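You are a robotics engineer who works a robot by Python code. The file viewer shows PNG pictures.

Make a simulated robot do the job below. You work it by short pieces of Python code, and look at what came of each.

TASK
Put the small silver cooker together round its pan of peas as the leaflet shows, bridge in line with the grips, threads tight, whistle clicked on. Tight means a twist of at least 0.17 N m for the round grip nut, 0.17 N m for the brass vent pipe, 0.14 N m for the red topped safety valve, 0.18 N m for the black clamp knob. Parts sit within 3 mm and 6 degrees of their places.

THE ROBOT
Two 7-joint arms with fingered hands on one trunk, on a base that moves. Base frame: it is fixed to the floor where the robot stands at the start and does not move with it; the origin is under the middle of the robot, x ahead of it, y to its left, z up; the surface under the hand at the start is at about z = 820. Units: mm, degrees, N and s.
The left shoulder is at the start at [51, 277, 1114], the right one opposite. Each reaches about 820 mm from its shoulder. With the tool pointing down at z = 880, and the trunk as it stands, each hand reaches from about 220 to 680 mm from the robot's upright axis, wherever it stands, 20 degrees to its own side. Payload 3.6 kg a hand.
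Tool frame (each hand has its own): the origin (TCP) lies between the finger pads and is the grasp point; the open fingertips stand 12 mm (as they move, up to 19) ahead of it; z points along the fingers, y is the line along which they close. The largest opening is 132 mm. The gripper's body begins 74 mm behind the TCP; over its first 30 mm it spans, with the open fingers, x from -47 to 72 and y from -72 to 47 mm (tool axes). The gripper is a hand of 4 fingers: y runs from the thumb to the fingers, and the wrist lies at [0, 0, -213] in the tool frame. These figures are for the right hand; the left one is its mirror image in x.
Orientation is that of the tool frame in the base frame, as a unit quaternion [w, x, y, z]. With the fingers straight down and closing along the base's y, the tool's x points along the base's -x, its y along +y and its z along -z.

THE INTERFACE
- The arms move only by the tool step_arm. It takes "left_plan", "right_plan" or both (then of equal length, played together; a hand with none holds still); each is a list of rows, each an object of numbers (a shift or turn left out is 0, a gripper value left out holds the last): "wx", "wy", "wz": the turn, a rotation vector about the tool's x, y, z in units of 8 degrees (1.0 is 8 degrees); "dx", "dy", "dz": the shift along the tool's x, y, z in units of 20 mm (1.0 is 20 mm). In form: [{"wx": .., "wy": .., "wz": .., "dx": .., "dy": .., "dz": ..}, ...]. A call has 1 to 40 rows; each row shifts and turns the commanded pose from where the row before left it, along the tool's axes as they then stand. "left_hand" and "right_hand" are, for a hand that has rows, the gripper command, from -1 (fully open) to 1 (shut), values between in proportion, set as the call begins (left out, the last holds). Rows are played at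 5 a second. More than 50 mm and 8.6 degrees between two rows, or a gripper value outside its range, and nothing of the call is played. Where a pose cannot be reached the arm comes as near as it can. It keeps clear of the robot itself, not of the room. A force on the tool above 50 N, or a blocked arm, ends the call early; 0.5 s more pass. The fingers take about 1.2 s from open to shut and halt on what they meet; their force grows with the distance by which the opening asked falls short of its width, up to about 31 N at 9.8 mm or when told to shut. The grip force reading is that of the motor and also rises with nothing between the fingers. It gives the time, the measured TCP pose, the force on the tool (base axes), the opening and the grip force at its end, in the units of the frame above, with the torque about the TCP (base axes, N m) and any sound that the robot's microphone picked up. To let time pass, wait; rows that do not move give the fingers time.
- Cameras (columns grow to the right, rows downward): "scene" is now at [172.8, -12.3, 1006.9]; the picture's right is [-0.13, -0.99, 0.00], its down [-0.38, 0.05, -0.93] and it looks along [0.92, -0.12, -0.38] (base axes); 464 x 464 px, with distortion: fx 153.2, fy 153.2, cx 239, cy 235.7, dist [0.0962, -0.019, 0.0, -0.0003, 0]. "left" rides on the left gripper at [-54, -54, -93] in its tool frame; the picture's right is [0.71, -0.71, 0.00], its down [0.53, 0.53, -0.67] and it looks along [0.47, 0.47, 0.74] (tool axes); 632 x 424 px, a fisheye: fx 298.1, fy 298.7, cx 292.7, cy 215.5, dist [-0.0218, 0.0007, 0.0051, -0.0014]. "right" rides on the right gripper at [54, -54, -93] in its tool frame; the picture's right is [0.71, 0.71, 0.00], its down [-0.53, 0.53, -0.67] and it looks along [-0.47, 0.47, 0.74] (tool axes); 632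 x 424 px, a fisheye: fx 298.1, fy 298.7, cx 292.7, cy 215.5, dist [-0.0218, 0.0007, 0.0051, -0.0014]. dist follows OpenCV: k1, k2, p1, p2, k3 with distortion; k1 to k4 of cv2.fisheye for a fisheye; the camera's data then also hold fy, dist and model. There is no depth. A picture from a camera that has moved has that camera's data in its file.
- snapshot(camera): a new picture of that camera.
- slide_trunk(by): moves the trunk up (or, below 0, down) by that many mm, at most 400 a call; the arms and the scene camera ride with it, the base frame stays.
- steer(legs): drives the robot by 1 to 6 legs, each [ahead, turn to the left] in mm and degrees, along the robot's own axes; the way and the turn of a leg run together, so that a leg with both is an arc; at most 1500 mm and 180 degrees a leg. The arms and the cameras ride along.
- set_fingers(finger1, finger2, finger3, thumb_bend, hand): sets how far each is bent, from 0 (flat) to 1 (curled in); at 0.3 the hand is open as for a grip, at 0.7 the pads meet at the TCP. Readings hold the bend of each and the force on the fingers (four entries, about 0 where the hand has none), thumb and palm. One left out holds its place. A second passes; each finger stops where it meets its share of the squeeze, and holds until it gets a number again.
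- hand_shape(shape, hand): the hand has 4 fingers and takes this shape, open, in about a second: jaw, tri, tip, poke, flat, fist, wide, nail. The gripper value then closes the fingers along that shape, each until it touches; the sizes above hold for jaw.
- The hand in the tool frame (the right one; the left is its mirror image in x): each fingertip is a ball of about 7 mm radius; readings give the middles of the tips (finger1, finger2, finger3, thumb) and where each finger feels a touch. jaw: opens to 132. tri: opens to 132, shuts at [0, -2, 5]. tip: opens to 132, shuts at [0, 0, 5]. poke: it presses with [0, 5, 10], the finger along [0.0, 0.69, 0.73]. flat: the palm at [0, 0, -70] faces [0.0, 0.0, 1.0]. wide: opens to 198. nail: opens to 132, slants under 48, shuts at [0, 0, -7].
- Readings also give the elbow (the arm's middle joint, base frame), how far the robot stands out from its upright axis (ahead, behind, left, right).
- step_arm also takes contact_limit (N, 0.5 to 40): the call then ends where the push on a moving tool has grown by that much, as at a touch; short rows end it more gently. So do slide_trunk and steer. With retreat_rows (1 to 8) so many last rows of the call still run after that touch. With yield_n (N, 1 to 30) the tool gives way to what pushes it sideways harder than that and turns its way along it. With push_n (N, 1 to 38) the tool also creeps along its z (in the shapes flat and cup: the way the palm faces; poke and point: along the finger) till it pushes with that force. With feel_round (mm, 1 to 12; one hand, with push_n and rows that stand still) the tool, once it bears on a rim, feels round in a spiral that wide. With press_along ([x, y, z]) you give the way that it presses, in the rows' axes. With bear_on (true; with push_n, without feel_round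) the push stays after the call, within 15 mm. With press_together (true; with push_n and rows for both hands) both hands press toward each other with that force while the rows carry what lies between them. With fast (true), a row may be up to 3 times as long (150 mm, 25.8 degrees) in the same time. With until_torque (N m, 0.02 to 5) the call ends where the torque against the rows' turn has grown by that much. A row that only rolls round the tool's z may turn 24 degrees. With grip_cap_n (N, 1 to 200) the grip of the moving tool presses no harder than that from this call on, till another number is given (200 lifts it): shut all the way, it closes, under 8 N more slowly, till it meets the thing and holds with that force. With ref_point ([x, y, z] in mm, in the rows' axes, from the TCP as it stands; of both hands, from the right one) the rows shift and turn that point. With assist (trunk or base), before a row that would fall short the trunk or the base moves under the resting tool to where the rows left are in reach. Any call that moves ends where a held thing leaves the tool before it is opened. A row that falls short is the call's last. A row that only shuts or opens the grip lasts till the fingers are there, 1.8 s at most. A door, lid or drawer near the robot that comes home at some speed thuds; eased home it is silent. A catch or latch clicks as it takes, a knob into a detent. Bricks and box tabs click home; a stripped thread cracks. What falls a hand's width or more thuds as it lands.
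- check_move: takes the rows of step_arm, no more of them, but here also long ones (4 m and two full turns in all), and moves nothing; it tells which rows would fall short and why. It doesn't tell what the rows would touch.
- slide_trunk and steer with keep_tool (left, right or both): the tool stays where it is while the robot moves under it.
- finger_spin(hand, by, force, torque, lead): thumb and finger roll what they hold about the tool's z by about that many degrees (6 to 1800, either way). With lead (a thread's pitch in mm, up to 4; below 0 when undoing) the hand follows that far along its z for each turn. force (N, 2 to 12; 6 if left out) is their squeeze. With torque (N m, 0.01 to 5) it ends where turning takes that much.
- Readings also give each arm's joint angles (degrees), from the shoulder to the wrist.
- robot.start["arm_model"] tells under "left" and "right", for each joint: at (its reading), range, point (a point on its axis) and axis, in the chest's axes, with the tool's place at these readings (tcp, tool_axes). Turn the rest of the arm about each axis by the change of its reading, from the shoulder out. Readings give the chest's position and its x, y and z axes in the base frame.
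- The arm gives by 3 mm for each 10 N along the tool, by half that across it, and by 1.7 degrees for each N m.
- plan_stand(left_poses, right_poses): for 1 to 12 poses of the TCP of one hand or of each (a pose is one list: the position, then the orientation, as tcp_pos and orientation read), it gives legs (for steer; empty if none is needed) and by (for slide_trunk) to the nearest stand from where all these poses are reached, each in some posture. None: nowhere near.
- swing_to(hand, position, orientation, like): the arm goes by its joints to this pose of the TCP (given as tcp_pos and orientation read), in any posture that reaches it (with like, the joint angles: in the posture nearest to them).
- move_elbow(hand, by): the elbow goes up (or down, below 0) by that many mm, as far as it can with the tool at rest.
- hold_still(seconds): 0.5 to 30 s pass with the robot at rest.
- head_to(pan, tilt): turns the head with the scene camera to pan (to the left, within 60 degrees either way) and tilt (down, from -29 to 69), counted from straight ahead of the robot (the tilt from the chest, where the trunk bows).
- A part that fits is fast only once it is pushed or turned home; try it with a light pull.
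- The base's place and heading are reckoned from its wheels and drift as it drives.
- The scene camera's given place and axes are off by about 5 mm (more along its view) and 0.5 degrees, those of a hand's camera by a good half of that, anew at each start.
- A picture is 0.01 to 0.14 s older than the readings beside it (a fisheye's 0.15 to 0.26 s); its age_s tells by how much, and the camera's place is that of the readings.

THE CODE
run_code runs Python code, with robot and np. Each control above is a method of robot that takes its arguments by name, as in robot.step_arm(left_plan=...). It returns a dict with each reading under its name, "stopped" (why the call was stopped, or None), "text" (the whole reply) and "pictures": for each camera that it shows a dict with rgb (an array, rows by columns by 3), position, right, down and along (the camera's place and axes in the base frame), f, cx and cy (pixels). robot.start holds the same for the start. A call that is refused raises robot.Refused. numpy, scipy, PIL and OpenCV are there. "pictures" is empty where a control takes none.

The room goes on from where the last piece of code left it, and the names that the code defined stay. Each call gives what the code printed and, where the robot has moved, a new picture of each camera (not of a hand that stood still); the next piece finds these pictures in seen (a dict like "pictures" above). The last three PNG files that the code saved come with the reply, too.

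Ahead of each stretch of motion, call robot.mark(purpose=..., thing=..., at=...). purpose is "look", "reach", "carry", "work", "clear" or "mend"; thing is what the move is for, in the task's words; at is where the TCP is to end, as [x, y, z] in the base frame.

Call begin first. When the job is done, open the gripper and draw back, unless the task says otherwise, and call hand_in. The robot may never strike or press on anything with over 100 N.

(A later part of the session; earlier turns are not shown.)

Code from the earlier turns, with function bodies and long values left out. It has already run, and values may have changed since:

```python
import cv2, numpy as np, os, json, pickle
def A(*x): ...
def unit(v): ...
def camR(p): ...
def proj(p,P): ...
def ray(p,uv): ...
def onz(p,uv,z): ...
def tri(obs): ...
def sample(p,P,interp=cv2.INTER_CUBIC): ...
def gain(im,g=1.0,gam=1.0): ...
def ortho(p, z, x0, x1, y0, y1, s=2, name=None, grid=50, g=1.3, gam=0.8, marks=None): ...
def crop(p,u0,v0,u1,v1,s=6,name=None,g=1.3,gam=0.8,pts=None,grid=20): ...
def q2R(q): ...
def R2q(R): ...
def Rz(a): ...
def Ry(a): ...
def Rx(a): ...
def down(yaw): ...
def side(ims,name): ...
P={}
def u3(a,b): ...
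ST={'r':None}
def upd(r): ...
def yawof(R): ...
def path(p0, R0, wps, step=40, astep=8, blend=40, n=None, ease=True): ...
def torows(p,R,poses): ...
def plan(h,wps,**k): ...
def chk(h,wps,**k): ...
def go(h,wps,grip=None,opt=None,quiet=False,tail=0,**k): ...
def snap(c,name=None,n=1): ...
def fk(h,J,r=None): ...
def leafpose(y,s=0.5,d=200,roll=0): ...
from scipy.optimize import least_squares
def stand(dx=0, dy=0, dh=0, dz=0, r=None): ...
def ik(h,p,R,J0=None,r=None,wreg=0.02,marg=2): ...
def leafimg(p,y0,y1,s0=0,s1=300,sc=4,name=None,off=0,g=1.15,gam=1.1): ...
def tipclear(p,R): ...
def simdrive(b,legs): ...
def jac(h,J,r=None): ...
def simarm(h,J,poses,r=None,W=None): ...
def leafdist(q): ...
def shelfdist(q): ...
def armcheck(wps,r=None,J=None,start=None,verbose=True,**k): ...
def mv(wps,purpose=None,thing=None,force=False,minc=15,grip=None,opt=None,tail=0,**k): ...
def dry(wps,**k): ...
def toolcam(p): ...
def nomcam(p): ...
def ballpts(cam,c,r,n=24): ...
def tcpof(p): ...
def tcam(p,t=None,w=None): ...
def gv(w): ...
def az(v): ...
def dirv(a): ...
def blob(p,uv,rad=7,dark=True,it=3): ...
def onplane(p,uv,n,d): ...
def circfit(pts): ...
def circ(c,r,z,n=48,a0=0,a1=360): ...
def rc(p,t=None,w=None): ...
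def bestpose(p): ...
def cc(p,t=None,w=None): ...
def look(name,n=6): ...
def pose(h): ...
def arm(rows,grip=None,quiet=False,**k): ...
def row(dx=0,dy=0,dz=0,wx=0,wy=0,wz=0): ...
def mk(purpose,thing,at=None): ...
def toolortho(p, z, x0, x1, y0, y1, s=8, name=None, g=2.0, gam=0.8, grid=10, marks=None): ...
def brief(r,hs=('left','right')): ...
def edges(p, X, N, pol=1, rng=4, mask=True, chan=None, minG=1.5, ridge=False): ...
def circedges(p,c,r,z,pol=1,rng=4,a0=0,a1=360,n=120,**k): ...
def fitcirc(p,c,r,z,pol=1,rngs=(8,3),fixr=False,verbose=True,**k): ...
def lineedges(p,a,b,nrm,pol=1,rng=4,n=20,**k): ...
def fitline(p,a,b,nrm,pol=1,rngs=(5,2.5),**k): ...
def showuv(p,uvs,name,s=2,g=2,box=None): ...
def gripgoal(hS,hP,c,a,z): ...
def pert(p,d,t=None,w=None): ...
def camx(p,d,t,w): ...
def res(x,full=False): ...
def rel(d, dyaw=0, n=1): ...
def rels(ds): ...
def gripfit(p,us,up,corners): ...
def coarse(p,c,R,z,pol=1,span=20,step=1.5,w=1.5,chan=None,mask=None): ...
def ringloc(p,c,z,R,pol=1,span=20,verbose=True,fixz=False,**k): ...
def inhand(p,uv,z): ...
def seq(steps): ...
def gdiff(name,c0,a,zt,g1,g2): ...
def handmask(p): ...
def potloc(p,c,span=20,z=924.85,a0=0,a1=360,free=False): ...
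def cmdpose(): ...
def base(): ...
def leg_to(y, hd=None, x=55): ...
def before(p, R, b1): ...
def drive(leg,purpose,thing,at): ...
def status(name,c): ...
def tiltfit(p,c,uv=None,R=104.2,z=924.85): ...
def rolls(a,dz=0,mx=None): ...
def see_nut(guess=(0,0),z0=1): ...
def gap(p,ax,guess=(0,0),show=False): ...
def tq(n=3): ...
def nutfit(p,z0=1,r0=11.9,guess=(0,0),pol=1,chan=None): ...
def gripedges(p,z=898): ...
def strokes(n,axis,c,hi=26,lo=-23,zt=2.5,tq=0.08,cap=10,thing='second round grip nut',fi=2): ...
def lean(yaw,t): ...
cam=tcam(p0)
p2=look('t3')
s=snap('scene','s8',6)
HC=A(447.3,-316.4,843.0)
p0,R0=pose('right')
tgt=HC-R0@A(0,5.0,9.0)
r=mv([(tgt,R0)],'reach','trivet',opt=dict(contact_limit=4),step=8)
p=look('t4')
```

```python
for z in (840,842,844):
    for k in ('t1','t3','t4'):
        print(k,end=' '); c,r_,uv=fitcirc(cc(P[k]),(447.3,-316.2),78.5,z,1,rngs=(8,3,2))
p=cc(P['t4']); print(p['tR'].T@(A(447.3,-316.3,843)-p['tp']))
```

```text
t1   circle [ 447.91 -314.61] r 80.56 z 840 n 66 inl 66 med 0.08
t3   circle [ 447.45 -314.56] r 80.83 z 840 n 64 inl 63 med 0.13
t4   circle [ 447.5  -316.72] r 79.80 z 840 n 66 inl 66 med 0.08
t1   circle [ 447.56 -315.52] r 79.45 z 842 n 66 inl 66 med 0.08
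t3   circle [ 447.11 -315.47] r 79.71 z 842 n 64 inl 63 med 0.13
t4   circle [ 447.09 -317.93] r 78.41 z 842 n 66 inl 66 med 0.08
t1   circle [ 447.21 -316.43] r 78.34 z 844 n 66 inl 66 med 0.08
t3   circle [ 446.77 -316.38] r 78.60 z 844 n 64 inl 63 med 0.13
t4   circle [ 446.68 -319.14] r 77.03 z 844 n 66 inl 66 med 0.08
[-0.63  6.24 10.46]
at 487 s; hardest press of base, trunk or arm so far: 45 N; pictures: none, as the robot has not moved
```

```python
p0=cc(P['t0']); p4=cc(P['t4']); p1=cc(P['t1'])
u0=[blob(p0,uv,4) for uv in ((425.5,8.5),(448.3,16.8),(469.3,13))]
print(np.array(u0)); X0=onz(p0,np.array(u0),843); print(X0, [ (round(np.hypot(*(x[:2]-A(447.3,-316.3))),1),round(az(x[:2]-A(447.3,-316.3)),1)) for x in X0])
u1=[blob(p1,uv,8) for uv in ((215,129),(238.5,93),(283,73),(332.5,79),(369,108),(381,148))]
X1=onz(p1,np.array(u1),843); print([ (round(np.hypot(*(x[:2]-A(447.3,-316.3))),1),round(az(x[:2]-A(447.3,-316.3)),1)) for x in X1])
print(circfit(X1))
# joint fit: 12 holes evenly on a circle + outer rim, unknown z
e0=circedges(p0,(447.7,-316.3),79.8,843.5,1,2); e1=circedges(p1,(447.3,-316.2),78.6,843.5,1,2)
def f(x):
    cx,cy,z,Rh,ph,Ro=x; o=[]
    for p,us in ((p0,u0),(p1,u1)):
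        X=onz(p,np.array(us),z)
        for q in X:
            a=az(q[:2]-A(cx,cy)); a=np.round((a-ph)/30)*30+ph; o+=list((q[:2]-A(cx,cy)-Rh*dirv(a)[:2])*3)
    for p,e in ((p0,e0),(p1,e1)):
        X=onz(p,e,z); o+=list(np.hypot(X[:,0]-cx,X[:,1]-cy)-Ro)
    return np.array(o)
s=least_squares(f,[447.3,-316.3,843,48,az(X1[2][:2]-A(447.3,-316.3)),78.6]); print(s.x,np.std(s.fun)); print(s.fun[:18]/3)
crop(p4,200,100,400,300,5,'a.png',g=1.6,grid=20)
```

```text
[[425.06   8.46]
 [447.98  16.55]
 [469.01  12.6 ]]
[[ 479.64 -282.86  843.  ]
 [ 459.08 -271.18  843.  ]
 [ 435.39 -271.32  843.  ]] [(np.float64(46.5), 46.0), (np.float64(46.6), 75.4), (np.float64(46.5), 104.8)]
[(np.float64(45.2), -45.4), (np.float64(45.5), -75.1), (np.float64(45.4), -104.7), (np.float64(45.4), -134.8), (np.float64(45.4), -164.8), (np.float64(45.4), 165.4)]
(array([ 447.22, -316.42,   45.28]), np.float64(0.0738874164656019))
[ 447.32 -315.56  842.03   45.86 -104.51   79.52] 0.40910461425685213
[-0.24  0.15 -0.22  0.17 -0.25  0.24 -0.56 -0.55 -0.29 -0.39  0.04 -0.09  0.14 -0.03  0.24 -0.06  0.37 -0.26]
at 487 s; hardest press of base, trunk or arm so far: 45 N; pictures: a.png
```

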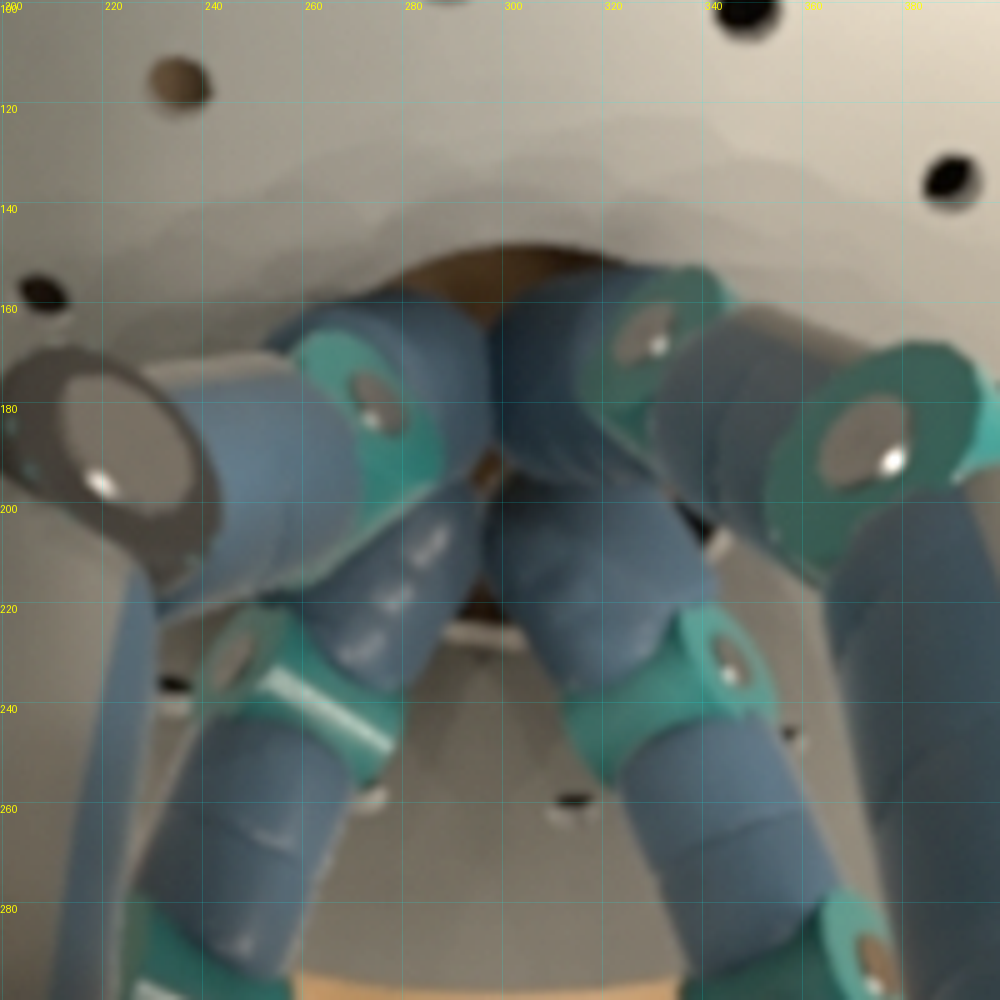

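```python
mk('reach','trivet',pose('right')[0]+A(0,0,-3.5))
r=arm(seq([(0,0.5,-3.5)]),contact_limit=4)
mk('work','trivet')
r=upd(robot.hand_shape(shape='flat',hand='right')); brief(r,'right')
r=upd(robot.hold_still(seconds=0.6)); brief(r,'right')
p=look('t5')
c,r_,uv=fitcirc(p,(447.3,-316.2),79.5,841,1,rngs=(8,3,2))
crop(p,130,60,470,360,3,'a.png',g=1.4,grid=0)
```

```text
t 487.5 base [37.9, -583.5, 90.3] trunk -500.0
  right p [449.0, -322.0, 849.7] yaw 22.1 tilt [-2.  -4.5] F [-0.1, 0.3, 0.0] T [0.01, 0.0, 0.04] w 0.0 g 0.1 fingers
     ff [0.0, 0.0, 0.0, 0.0, 0.0, 0.1] tips [[8.4, 0.1, 6.6], [-0.2, 8.9, 4.9], [-9.7, -0.4, 5.7], [-0.2, -8.6, 6.1]] J [ 11  84 -41 125  71 -70  22] elb z 1183.4
t 488.4 base [37.9, -583.5, 90.3] trunk -500.0
  right p [449.7, -321.8, 851.5] yaw 22.1 tilt [-1.7 -4.3] F [-0.4, 1.0, 2.3] T [0.08, -0.03, 0.02] w 126.2 g 0.1 flat
     ff [2.9, 0.0, 3.2, 0.0, 0.0, 0.1] tips [[12.1, -0.5, 10.9], [0.1, 19.7, 13.0], [-12.9, -0.4, 11.2], [-0.1, 14.5, -1.0]] J [ 11  85 -41 126  71 -70  22] elb z 1181.5
  >> right_touch: [[19.1, -3.7, 13.1], -, [-21.3, -3.4, 7.8], -]
t 489.0 base [37.9, -583.5, 90.3] trunk -500.0
  right p [449.9, -322.3, 851.8] yaw 22.1 tilt [-1.7 -4.3] F [1.7, -0.2, 3.7] T [0.13, -0.05, 0.0] w 126.2 g 0.0 flat
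     ff [5.9, 0.1, 5.0, 0.1, 0.0, 0.1] tips [[13.0, -0.6, 12.3], [0.1, 19.7, 13.0], [-13.0, 0.0, 12.4], [0.2, 16.1, -0.2]] J [ 11  85 -41 126  71 -70  22] elb z 1182.3
  >> left_mean force: [0.17, -0.01, 0.0]
  >> right_mean force: [0.24, -0.75, 3.25]
  >> right_touch: [[19.9, -4.7, 13.2], -, [-20.7, -1.9, 8.9], -]
  look t5 tcp [ 449.9 -321.5  851.8] yaw 22.1 tilt [-1.8 -4.2]
  circle [ 447.64 -315.98] r 80.82 z 841 n 69 inl 69 med 0.07
at 489 s; hardest press of base, trunk or arm so far: 45 N; pictures: scene, right, a.png
```

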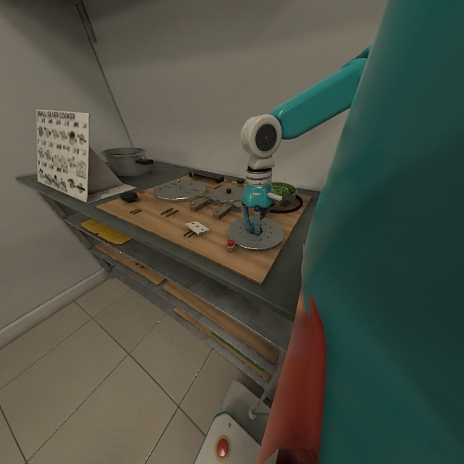

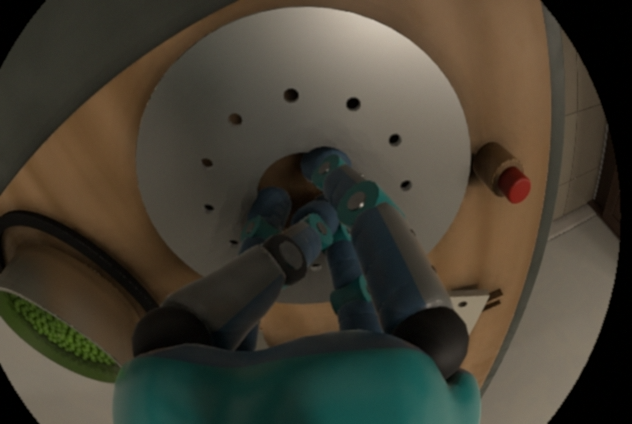

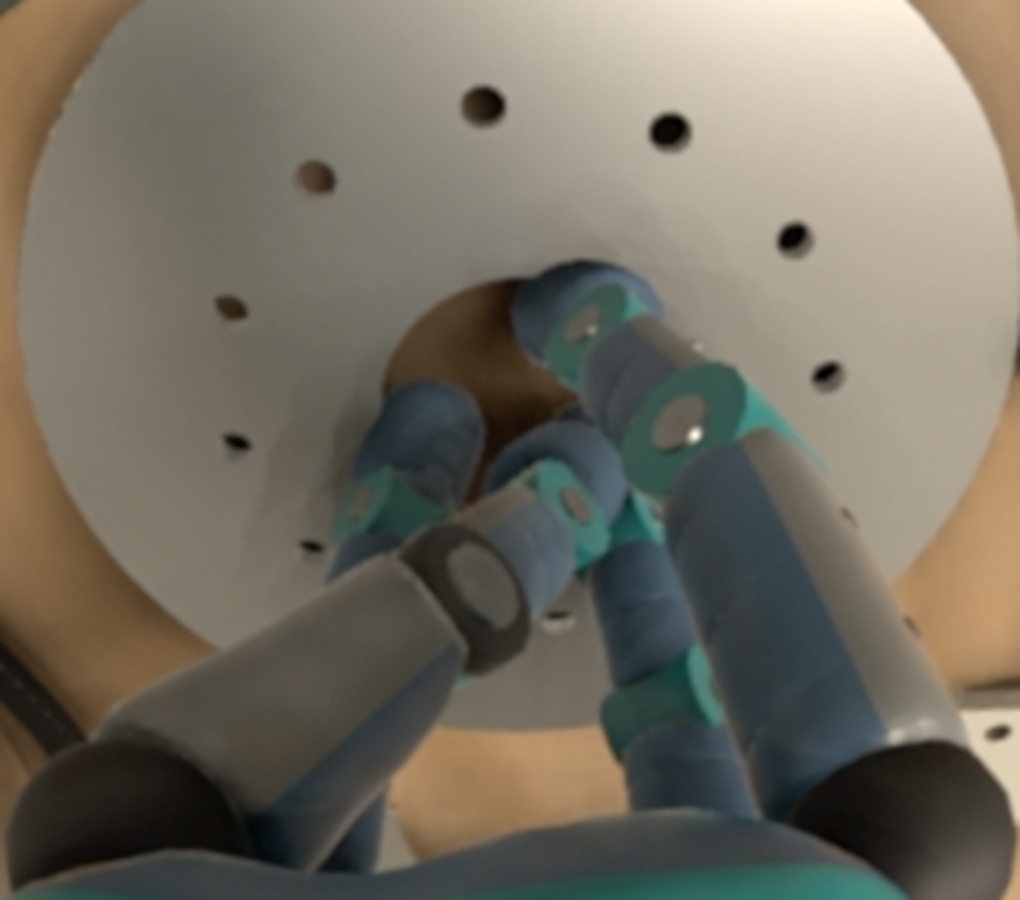

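```python
def plate_pose(p,c0,Rr,pol=1,rngs=(10,4,2),n0=(0,0,1),chan=None,verbose=True,mask=True,a0=0,a1=360,fixn=False):
    # fit a circle of known radius in 3D (centre + tilt) to image edges
    x=np.r_[A(c0),n0[0]/n0[2],n0[1]/n0[2]]
    def fr(x):
        n=unit([x[3],x[4],1]); u=unit(np.cross([0,1,0],n)); return x[:3],n,u,np.cross(n,u)
    t=np.radians(np.linspace(a0,a1,144,endpoint=False))
    for rng in rngs:
        c,n,u,v=fr(x); N=np.cos(t)[:,None]*u+np.sin(t)[:,None]*v
        uv,idx=edges(p,c+Rr*N,N,pol,rng,mask=mask,chan=chan)
        def f(y):
            c,n,u,v=fr(y); X=onplane(p,uv,n,c@n); e=np.linalg.norm(X-c,axis=1)-Rr
            return np.r_[e,(y[3:]-x[3:])*(1e4 if fixn else 0)]
        s=least_squares(f,x,loss='cauchy',f_scale=.3); x=s.x
    c,n,u,v=fr(x); ST['uv']=uv
    if verbose: print('  disc centre',c.round(2),'tilt',(n[:2]*57.3).round(1),'n',len(uv),'med %.2f'%np.median(abs(s.fun)),'| in tool',(p['tR'].T@(c-p['tp'])).round(2))
    return c,n
plate_pose(cc(P['t1']),(447.3,-316,842),79.5); plate_pose(cc(P['t5']),(447.3,-316,842),79.5)
mk('carry','trivet',pose('right')[0]+A(0,0,12))
r=arm(seq([(0,0,2),(0,0,3),(0,0,3),(0,0,4),(0,0,0),(0,0,0),(0,0,0)]))
p=look('t6'); c,n=plate_pose(p,(447.3,-316,852),79.5,rngs=(14,6,3,2))
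showuv(p,[ST['uv']],'a.png',g=1.3)
```

```text
disc centre [ 447.53 -315.35  841.92] tilt [0.  0.6] n 79 med 0.07 | in tool [-2.11  2.74 41.41]
  disc centre [ 447.25 -317.03  842.84] tilt [0.1 0.4] n 83 med 0.06 | in tool [0.27 5.66 8.71]
t 490.9 base [37.9, -583.5, 90.3] trunk -500.0
  right p [449.4, -320.2, 863.1] yaw 22.0 tilt [-1.9 -4.5] F [-0.2, -0.1, -1.4] T [-0.02, 0.01, -0.02] w 0.2 g 0.0 flat
     ff [10.6, 0.0, 9.9, 0.1, 0.1, 0.0] tips [[14.5, 0.2, 12.1], [-0.8, 20.8, 13.8], [-13.0, 0.0, 12.4], [-0.3, 15.8, -2.0]] J [ 12  86 -40 127  73 -71  22] elb z 1187.8
  >> left_mean force: [0.06, -0.03, -0.08]
  >> right_mean force: [0.13, 0.08, -1.25]
  >> right_touch: [[20.6, -4.0, 12.8], -, [-19.2, -2.5, 10.9], -]
  look t6 tcp [ 449.2 -320.5  862.7] yaw 22.0 tilt [-1.9 -4.4]
  disc centre [ 445.7  -317.3   851.55] tilt [-0.5  7.9] n 69 med 0.07 | in tool [ 1.36  4.91 10.98]
at 491 s; hardest press of base, trunk or arm so far: 45 N; pictures: scene, right, a.png
```

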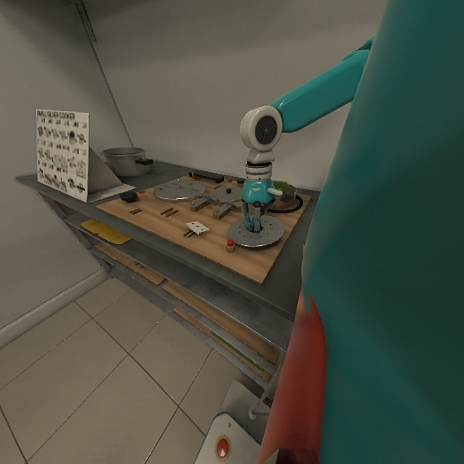

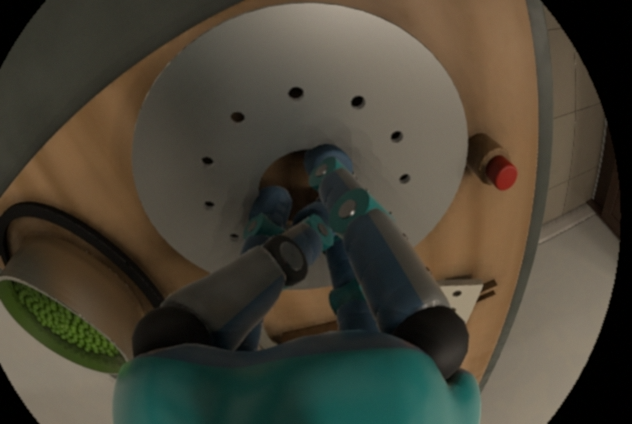

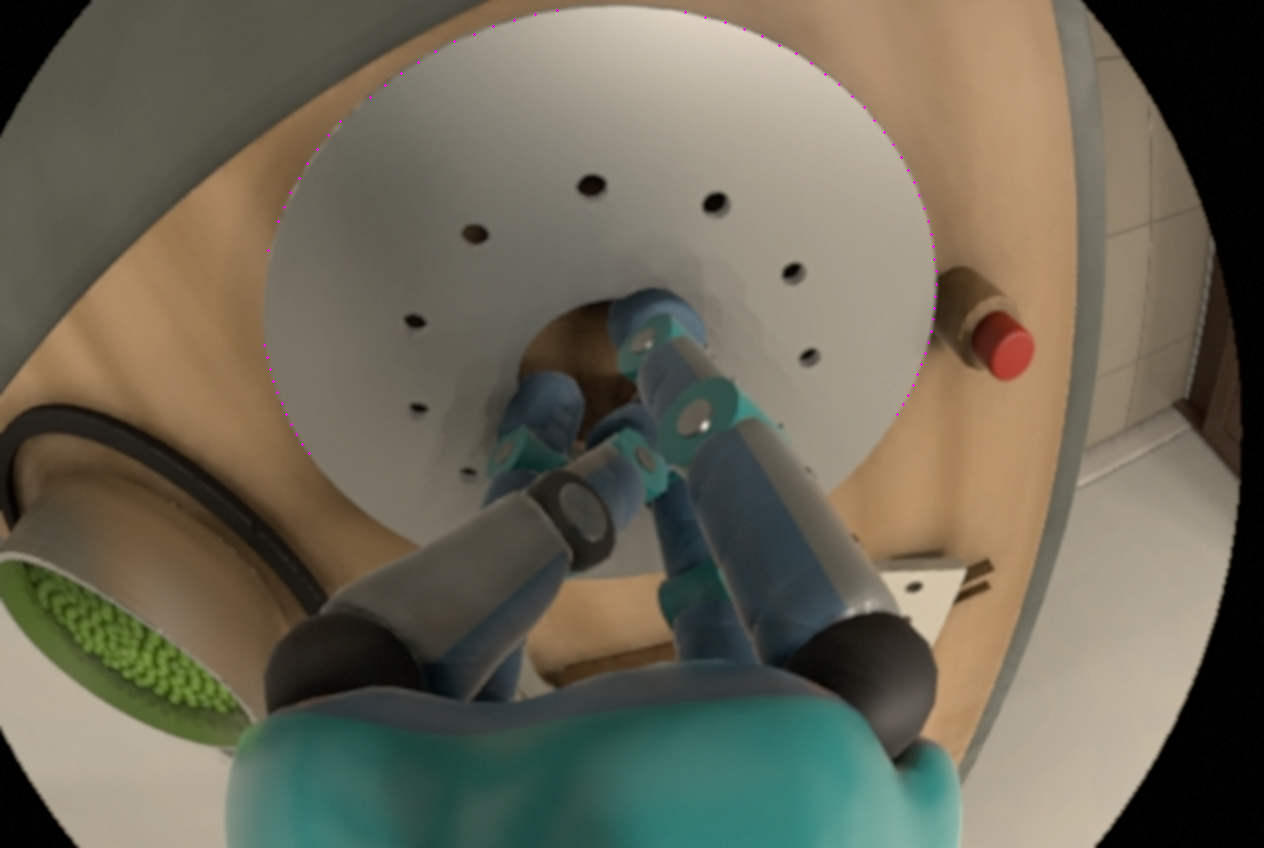

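```python
mk('mend','trivet',pose('right')[0]+A(0,0,-12))
r=arm(seq([(0,-0.3,-4),(0,-0.3,-4),(0,-0.2,-2.5),(0,0,-1.5)]),contact_limit=4)
p=look('t7'); c,n=plate_pose(p,(447.3,-316,843),79.5,rngs=(14,6,3,2))
r=upd(robot.hold_still(seconds=1.0)); brief(r,'right')
```

```text
t 492.4 base [37.9, -583.5, 90.3] trunk -500.0
  right p [448.0, -321.7, 854.1] yaw 22.0 tilt [-2.4 -4.4] F [0.1, -0.3, 4.3] T [-0.08, 0.32, -0.04] w 126.2 g 0.0 flat
     ff [14.2, 0.0, 21.0, 0.0, 0.1, 0.0] tips [[13.8, 0.3, 7.9], [0.4, 20.3, 13.3], [-17.0, 0.3, 13.2], [-0.3, 15.6, -1.3]] J [ 11  85 -41 126  72 -70  22] elb z 1183.6
  >> right_touch: [[16.7, -4.1, 12.6], -, [-24.1, -1.8, 11.8], -]
  >> stopped in row 4 (right hand): the force on the tool changed by as much as was asked; the commanded pose now lies on the row's line, as far along as the tool got
  look t7 tcp [ 447.6 -321.5  853.7] yaw 22.0 tilt [-2.3 -4.4]
  disc centre [ 447.37 -317.31  842.66] tilt [0.5 0.7] n 82 med 0.07 | in tool [-2.05  4.62 10.68]
t 493.4 base [37.9, -583.5, 90.3] trunk -500.0
  right p [450.9, -320.8, 855.6] yaw 22.2 tilt [-2.2 -4.3] F [1.5, 0.9, 9.3] T [-0.02, 0.0, 0.09] w 126.2 g 0.1 flat
     ff [12.2, 0.0, 11.2, 0.1, 0.1, 0.0] tips [[15.7, -0.2, 11.1], [0.4, 20.3, 13.3], [-17.1, -0.5, 9.1], [-0.3, 15.6, -1.3]] J [ 11  85 -41 126  72 -70  22] elb z 1186.2
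  >> left_mean force: [0.23, 0.06, 0.41]
  >> right_mean force: [0.49, 0.57, 6.99]
  >> right_touch: [[19.1, -3.9, 14.5], -, [-21.0, -2.8, 11.9], -]
at 493 s; hardest press of base, trunk or arm so far: 45 N; pictures: scene, right
```

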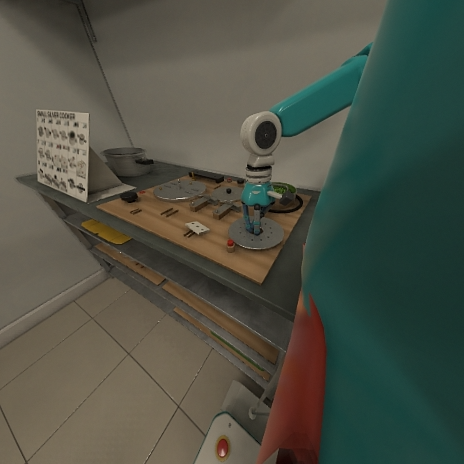

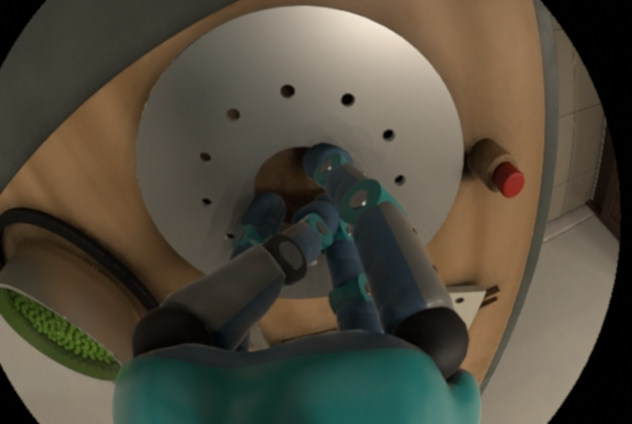

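```python
mk('mend','trivet')
r=upd(robot.set_fingers(finger1=0.69,finger2=0.69,finger3=0.69,thumb_bend=0.7,hand='right')); brief(r,'right')
p=look('t8'); c,n=plate_pose(p,(447.3,-316,843),79.5,rngs=(10,6,3,2))
d=c-p['tR']@A(0,2.0,7.8)-p['tp']; print('shift',d)
crop(p,130,60,470,360,3,'a.png',g=1.4,grid=0)
```

```text
t 494.7 base [37.9, -583.5, 90.3] trunk -500.0
  right p [450.1, -320.1, 854.5] yaw 22.0 tilt [-2.  -4.1] F [0.0, 1.5, 5.3] T [0.06, 0.03, -0.01] w 3.0 g 4.6 fingers
     ff [2.0, 3.3, 1.1, 0.0, 3.9, 0.0] tips [[13.8, -0.2, 10.3], [0.8, 19.8, 10.5], [-18.6, 0.0, 5.7], [-0.1, -10.6, 9.7]] J [ 11  85 -41 126  72 -70  22] elb z 1182.3
  >> left_mean force: [-0.22, 0.0, -0.01]
  >> right_mean force: [0.33, 0.74, 6.43]
  >> right_touch: [[19.7, -4.4, 14.2], [-0.8, 27.3, 10.7], [-22.9, -0.4, 11.0], [2.8, -17.7, 14.3]]
  look t8 tcp [ 449.7 -320.7  854. ] yaw 22.1 tilt [-2.  -4.1]
  disc centre [ 448.18 -317.51  841.97] tilt [0.1 0.4] n 81 med 0.05 | in tool [-0.49  4.22 11.81]
shift [-0.51  1.95 -4.15]
at 495 s; hardest press of base, trunk or arm so far: 45 N; pictures: scene, right, a.png
```

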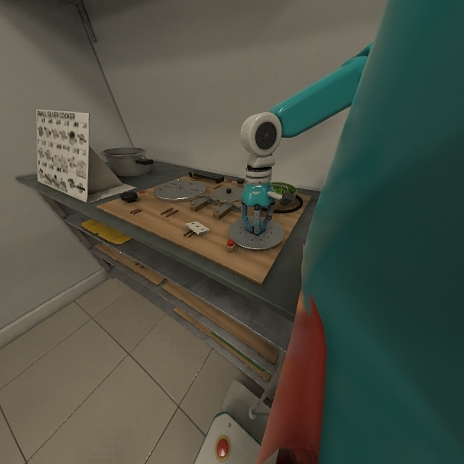

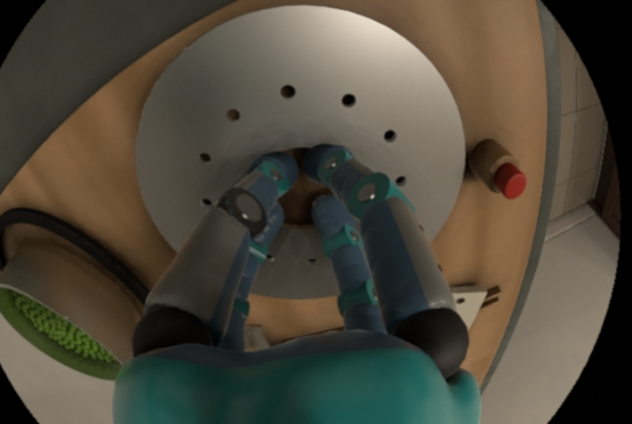

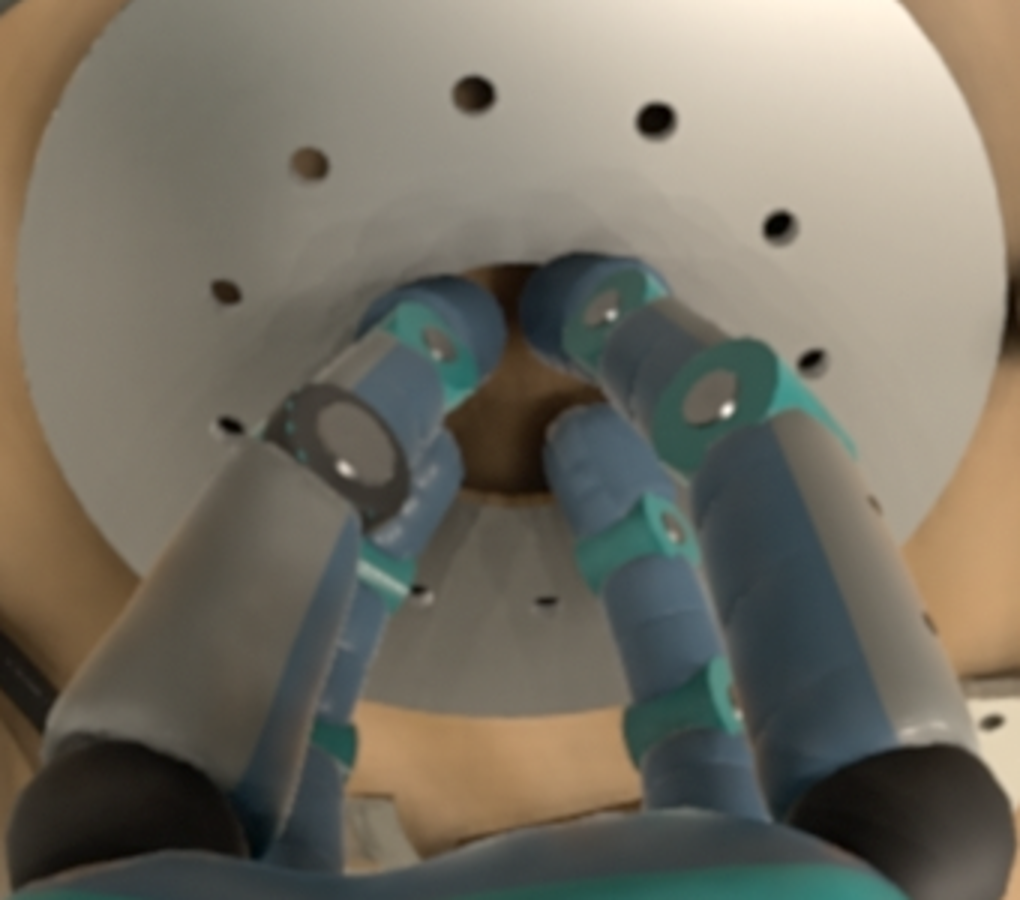

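```python
mk('mend','trivet')
r=arm(seq([(0,0,6)]),quiet=True)
r=upd(robot.set_fingers(finger1=0.69,finger2=0.69,finger3=0.69,thumb_bend=0.7,hand='right')); brief(r,'right')
p=look('t9'); c,n=plate_pose(p,(447.3,-316,843),79.5,rngs=(10,6,3,2))
d=c-p['tR']@A(0,2.0,7.8)-p['tp']; print('shift',d)
r=arm(seq([d*A(.8,.8,.6),d*A(0,0,.4)]),contact_limit=3)
p=look('t10'); c,n=plate_pose(p,c,79.5,rngs=(10,6,3,2))
```

```text
t 496.5 base [37.9, -583.5, 90.3] trunk -500.0
  right p [449.1, -322.3, 858.0] yaw 22.0 tilt [-1.8 -4.4] F [0.1, 0.2, 0.8] T [-0.02, 0.0, 0.01] w 0.0 g 0.1 fingers
     ff [0.1, 0.0, 0.1, 0.0, 0.0, 0.1] tips [[10.0, 0.4, 5.2], [0.4, 10.0, 7.5], [-10.2, 0.3, 6.3], [-0.4, -7.0, 4.7]] J [ 11  86 -40 126  72 -70  22] elb z 1187.8
  >> left_mean force: [-0.17, -0.21, 0.16]
  >> right_mean force: [0.12, -0.29, 0.21]
  look t9 tcp [ 449.1 -321.8  858.1] yaw 22.1 tilt [-1.9 -4.3]
  disc centre [ 445.85 -315.49  841.93] tilt [0.4 0.7] n 81 med 0.07 | in tool [-0.27  8.04 15.74]
shift [-2.27  5.09 -8.28]
t 497.5 base [37.9, -583.5, 90.3] trunk -500.0
  right p [448.7, -318.2, 850.0] yaw 22.0 tilt [-2.  -4.5] F [-0.3, 0.1, -0.2] T [-0.01, -0.03, -0.01] w 0.0 g 0.1 fingers
     ff [0.0, 0.0, 0.0, 0.0, 0.1, 0.0] tips [[10.0, 0.4, 5.2], [0.4, 10.0, 7.5], [-10.2, 0.3, 6.3], [-0.4, -7.0, 4.7]] J [ 12  84 -41 125  71 -71  22] elb z 1175.8
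  look t10 tcp [ 447.8 -317.8  850.5] yaw 22.0 tilt [-2.  -4.4]
  disc centre [ 446.87 -315.79  842.19] tilt [0.1 0.4] n 77 med 0.06 | in tool [-0.41  2.65  8.14]
at 497 s; hardest press of base, trunk or arm so far: 45 N; pictures: scene, right
```

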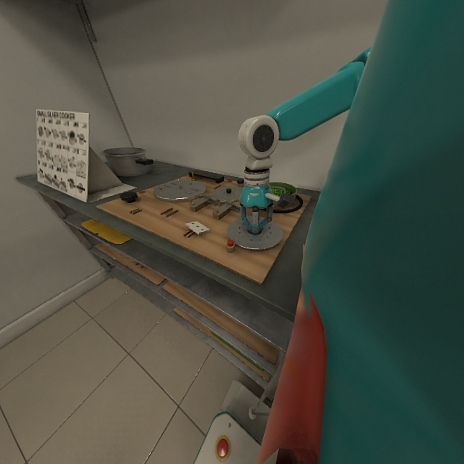

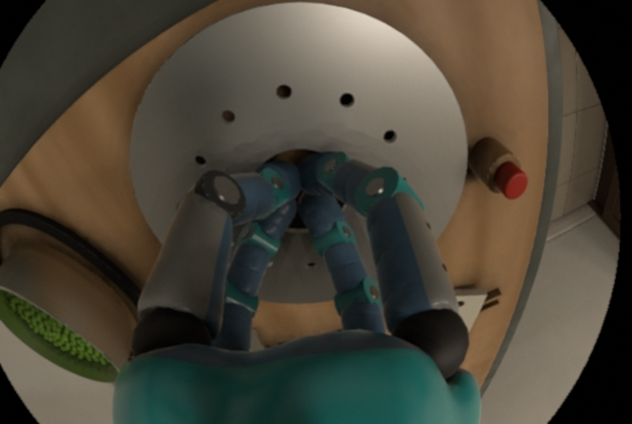

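```python
mk('work','trivet')
r=upd(robot.hand_shape(shape='flat',hand='right')); brief(r,'right')
r=upd(robot.hold_still(seconds=0.5)); brief(r,'right')
p=look('t11',n=2); c,n=plate_pose(p,c,79.5,rngs=(10,6,3,2))
if min(r['right_finger forces'][:3])>1.2:
    mk('carry','trivet',pose('right')[0]+A(0,0,14))
    r=arm(seq([(0,0,3),(0,0,4),(0,0,4),(0,0,4),(0,0,0),(0,0,0)]))
    p=look('t12',n=2); c,n=plate_pose(p,c+A(0,0,13),79.5,rngs=(14,6,3,2))
showuv(p,[ST['uv']],'a.png',g=1.3)
```

```text
t 498.4 base [37.9, -583.5, 90.3] trunk -500.0
  right p [446.8, -319.3, 850.4] yaw 22.2 tilt [-1.8 -4.3] F [0.4, -0.9, 3.0] T [0.03, -0.05, -0.02] w 126.2 g 0.0 flat
     ff [1.8, 0.1, 1.4, 0.1, 0.0, 0.0] tips [[13.5, 0.4, 11.1], [-0.3, 18.7, 12.9], [-13.0, 0.0, 11.1], [0.1, 13.7, 0.3]] J [ 12  84 -41 125  71 -71  22] elb z 1178.6
  >> right_touch: [[18.4, -3.2, 12.9], -, [-22.2, -0.8, 8.3], -]
t 498.9 base [37.9, -583.5, 90.3] trunk -500.0
  right p [446.7, -319.4, 850.5] yaw 22.1 tilt [-1.8 -4.3] F [-0.3, -0.4, 3.5] T [0.05, -0.06, -0.01] w 126.2 g 0.1 flat
     ff [4.2, 0.1, 4.0, 0.0, 0.0, 0.0] tips [[13.2, 0.2, 10.2], [-0.3, 18.7, 12.9], [-13.3, -0.8, 12.0], [0.2, 15.0, -0.7]] J [ 12  84 -41 125  71 -71  22] elb z 1178.6
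  >> left_mean force: [-0.11, -0.39, 0.12]
  >> right_mean force: [-0.03, -1.36, 3.25]
  >> right_touch: [[18.7, -4.2, 13.0], -, [-21.5, -1.3, 8.0], -]
  look t11 tcp [ 447.4 -318.8  850.9] yaw 22.0 tilt [-1.9 -4.3]
  disc centre [ 445.15 -314.92  841.91] tilt [0.2 0.5] n 83 med 0.05 | in tool [0.11 4.94 8.75]
at 499 s; hardest press of base, trunk or arm so far: 45 N; pictures: scene, right, a.png
```

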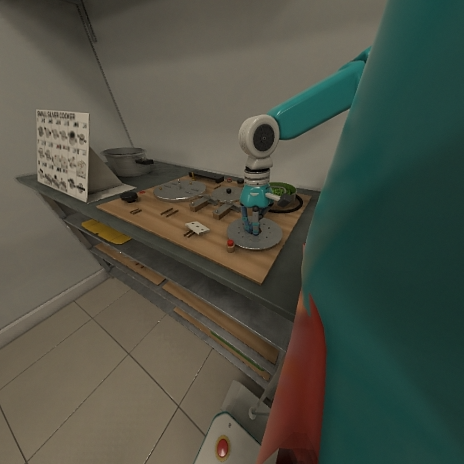

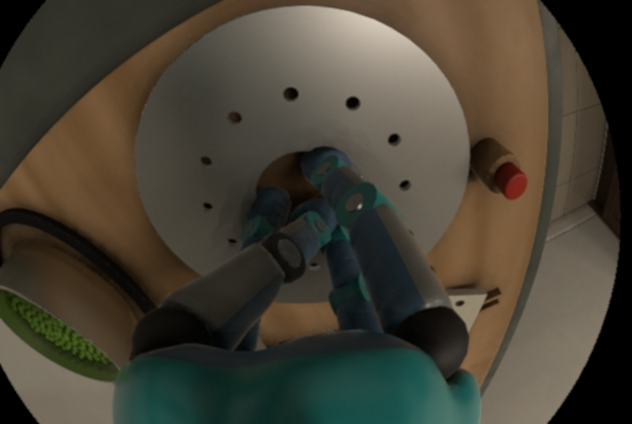

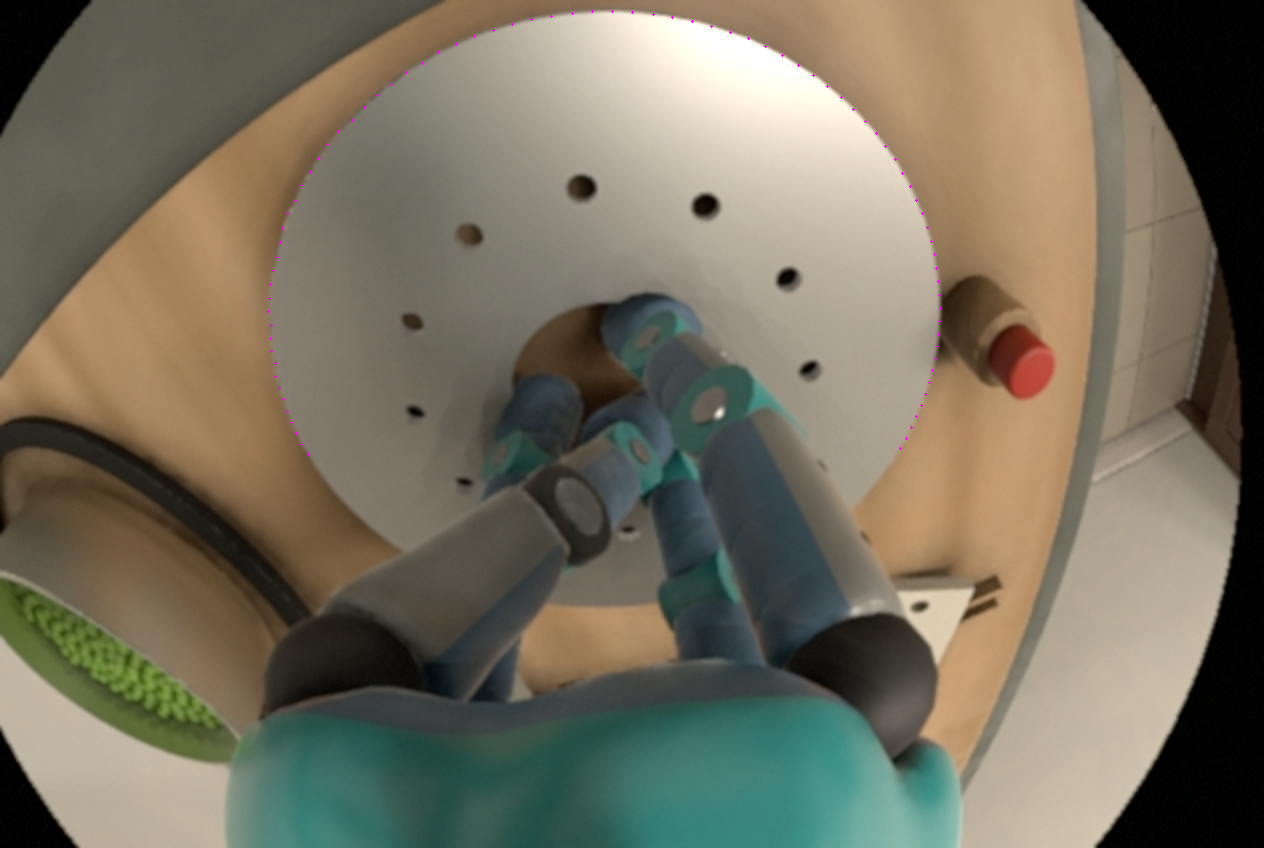

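```python
print(ST['r']['right_bend'])
mk('work','trivet')
r=upd(robot.set_fingers(finger2=0.56,hand='right')); brief(r,'right'); print(r['right_bend'])
p=look('t12',n=2); c,n=plate_pose(p,c,79.5,rngs=(10,6,3,2))
crop(p,130,60,470,360,3,'a.png',g=1.4,grid=0)
```

```text
[0.63, 0.58, 0.62, 0.74]
t 499.8 base [37.9, -583.5, 90.3] trunk -500.0
  right p [446.8, -319.5, 850.5] yaw 22.1 tilt [-1.8 -4.3] F [0.8, -2.7, 3.6] T [0.11, -0.03, 0.03] w 10.3 g 14.4 fingers
     ff [6.6, 17.3, 5.4, 0.1, 0.0, 0.0] tips [[13.2, 0.2, 10.2], [0.1, 19.2, 9.5], [-13.8, 0.2, 11.8], [-1.0, 17.3, -1.9]] J [ 12  84 -41 125  71 -71  22] elb z 1178.6
  >> left_mean force: [0.11, -0.14, 0.07]
  >> right_mean force: [0.7, -1.76, 4.31]
  >> right_touch: [[19.2, -4.0, 12.9], [-0.1, 25.3, 4.8], [-21.5, -1.2, 8.2], -]
[0.63, 0.6, 0.62, 0.76]
  look t12 tcp [ 447.3 -318.9  851. ] yaw 22.1 tilt [-1.8 -4.2]
  disc centre [ 444.87 -314.7   841.91] tilt [0.1 0.5] n 83 med 0.06 | in tool [0.18 5.34 8.81]
at 500 s; hardest press of base, trunk or arm so far: 45 N; pictures: scene, right, a.png
```

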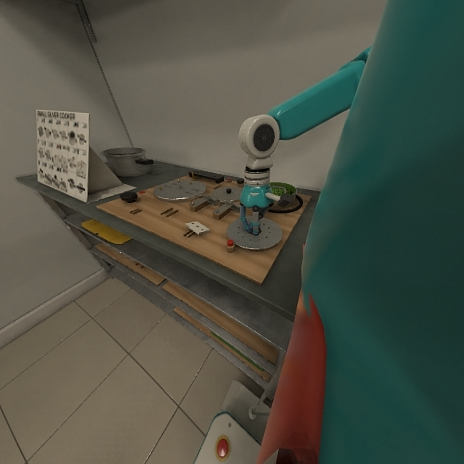

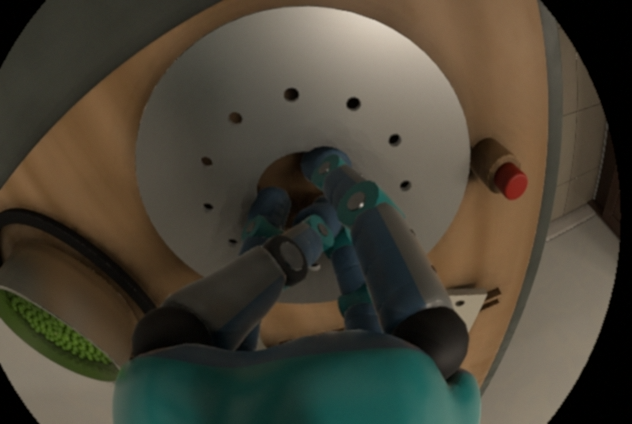

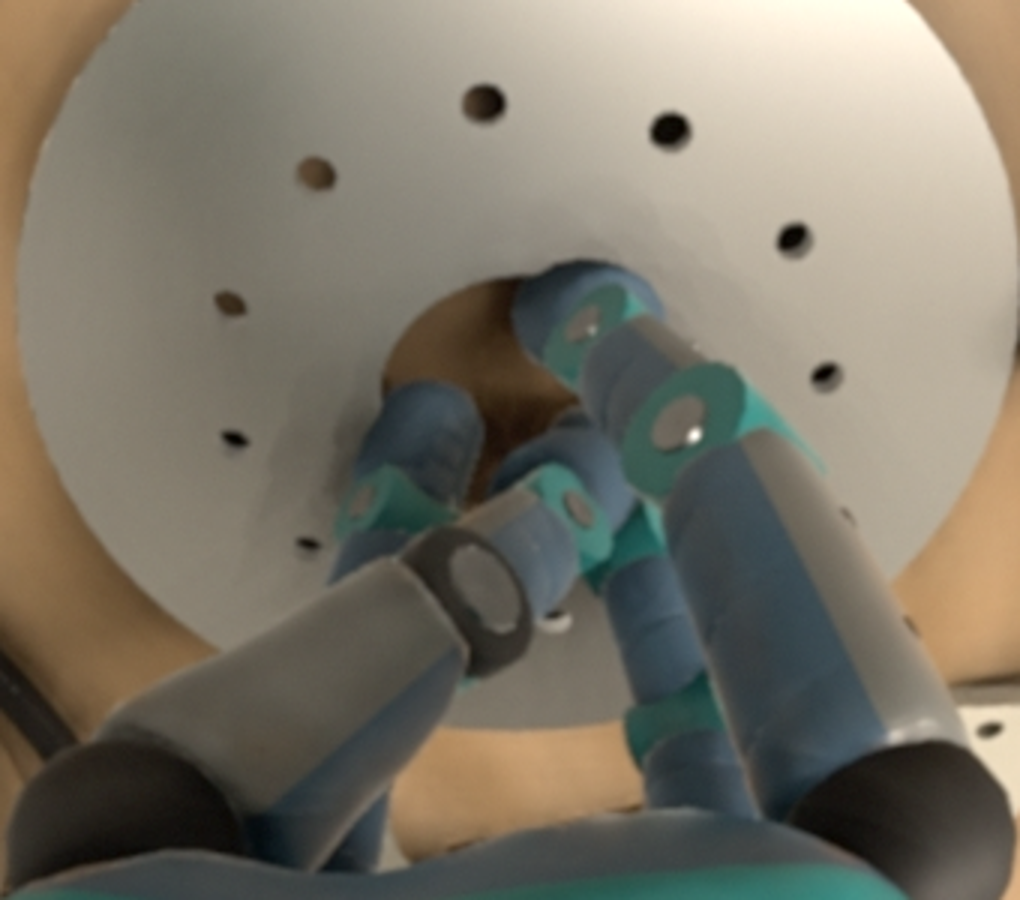

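```python
mk('carry','trivet',pose('right')[0]+A(0,0,16))
r=arm(seq([(0,0,3),(0,0,4),(0,0,4),(0,0,5),(0,0,0),(0,0,0)]))
p=look('t13',n=2); c,n=plate_pose(p,c+A(0,0,14),79.5,rngs=(14,6,3,2))
r=upd(robot.hold_still(seconds=2.0)); brief(r,'right')
p=look('t14',n=2); c,n=plate_pose(p,c,79.5,rngs=(14,6,3,2))
showuv(p,[ST['uv']],'a.png',g=1.3)
```

```text
t 501.5 base [37.9, -583.5, 90.3] trunk -500.0
  right p [447.6, -318.3, 865.9] yaw 21.9 tilt [-1.9 -4.5] F [-0.8, -0.2, -1.2] T [-0.03, -0.01, -0.01] w 16.4 g 18.3 fingers
     ff [6.1, 20.7, 10.1, 0.0, 0.1, 0.0] tips [[13.2, 0.2, 10.2], [-0.2, 24.3, 4.9], [-13.0, 0.2, 11.5], [0.6, 22.6, -6.6]] J [ 12  86 -40 127  73 -72  23] elb z 1190.0
  >> left_mean force: [0.16, -0.07, 0.11]
  >> right_mean force: [0.54, -0.05, -1.01]
  >> right_touch: [[18.9, -3.5, 12.7], [-1.8, 26.2, 5.7], [-18.5, -4.2, 10.9], -]
  look t13 tcp [ 447.7 -318.2  865.4] yaw 22.0 tilt [-1.9 -4.4]
  disc centre [ 444.85 -313.46  854.88] tilt [0.6 1.2] n 80 med 0.07 | in tool [ 0.22  6.05 10.25]
t 503.5 base [37.9, -583.5, 90.3] trunk -500.0
  right p [447.6, -318.3, 865.9] yaw 21.9 tilt [-1.9 -4.5] F [-0.3, -0.4, -0.3] T [0.0, -0.04, 0.02] w 16.6 g 19.3 fingers
     ff [9.6, 20.9, 8.5, 0.0, 0.0, 0.0] tips [[13.2, 0.2, 10.2], [0.3, 25.1, 5.0], [-11.8, -0.2, 11.7], [-0.4, 23.6, -7.2]] J [ 12  86 -40 127  73 -72  23] elb z 1190.0
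  >> left_mean force: [-0.01, -0.13, -0.05]
  >> right_mean force: [-0.03, 0.16, -1.18]
  >> right_touch: [[19.4, -4.2, 13.7], [-1.9, 27.5, 5.2], [-19.4, -4.7, 11.1], -]
  look t14 tcp [ 447.7 -318.2  865.4] yaw 22.0 tilt [-2.  -4.4]
  disc centre [ 443.98 -312.32  855.13] tilt [-0.1 -0.4] n 79 med 0.09 | in tool [0.62 7.4  9.89]
at 503 s; hardest press of base, trunk or arm so far: 45 N; pictures: scene, right, a.png
```

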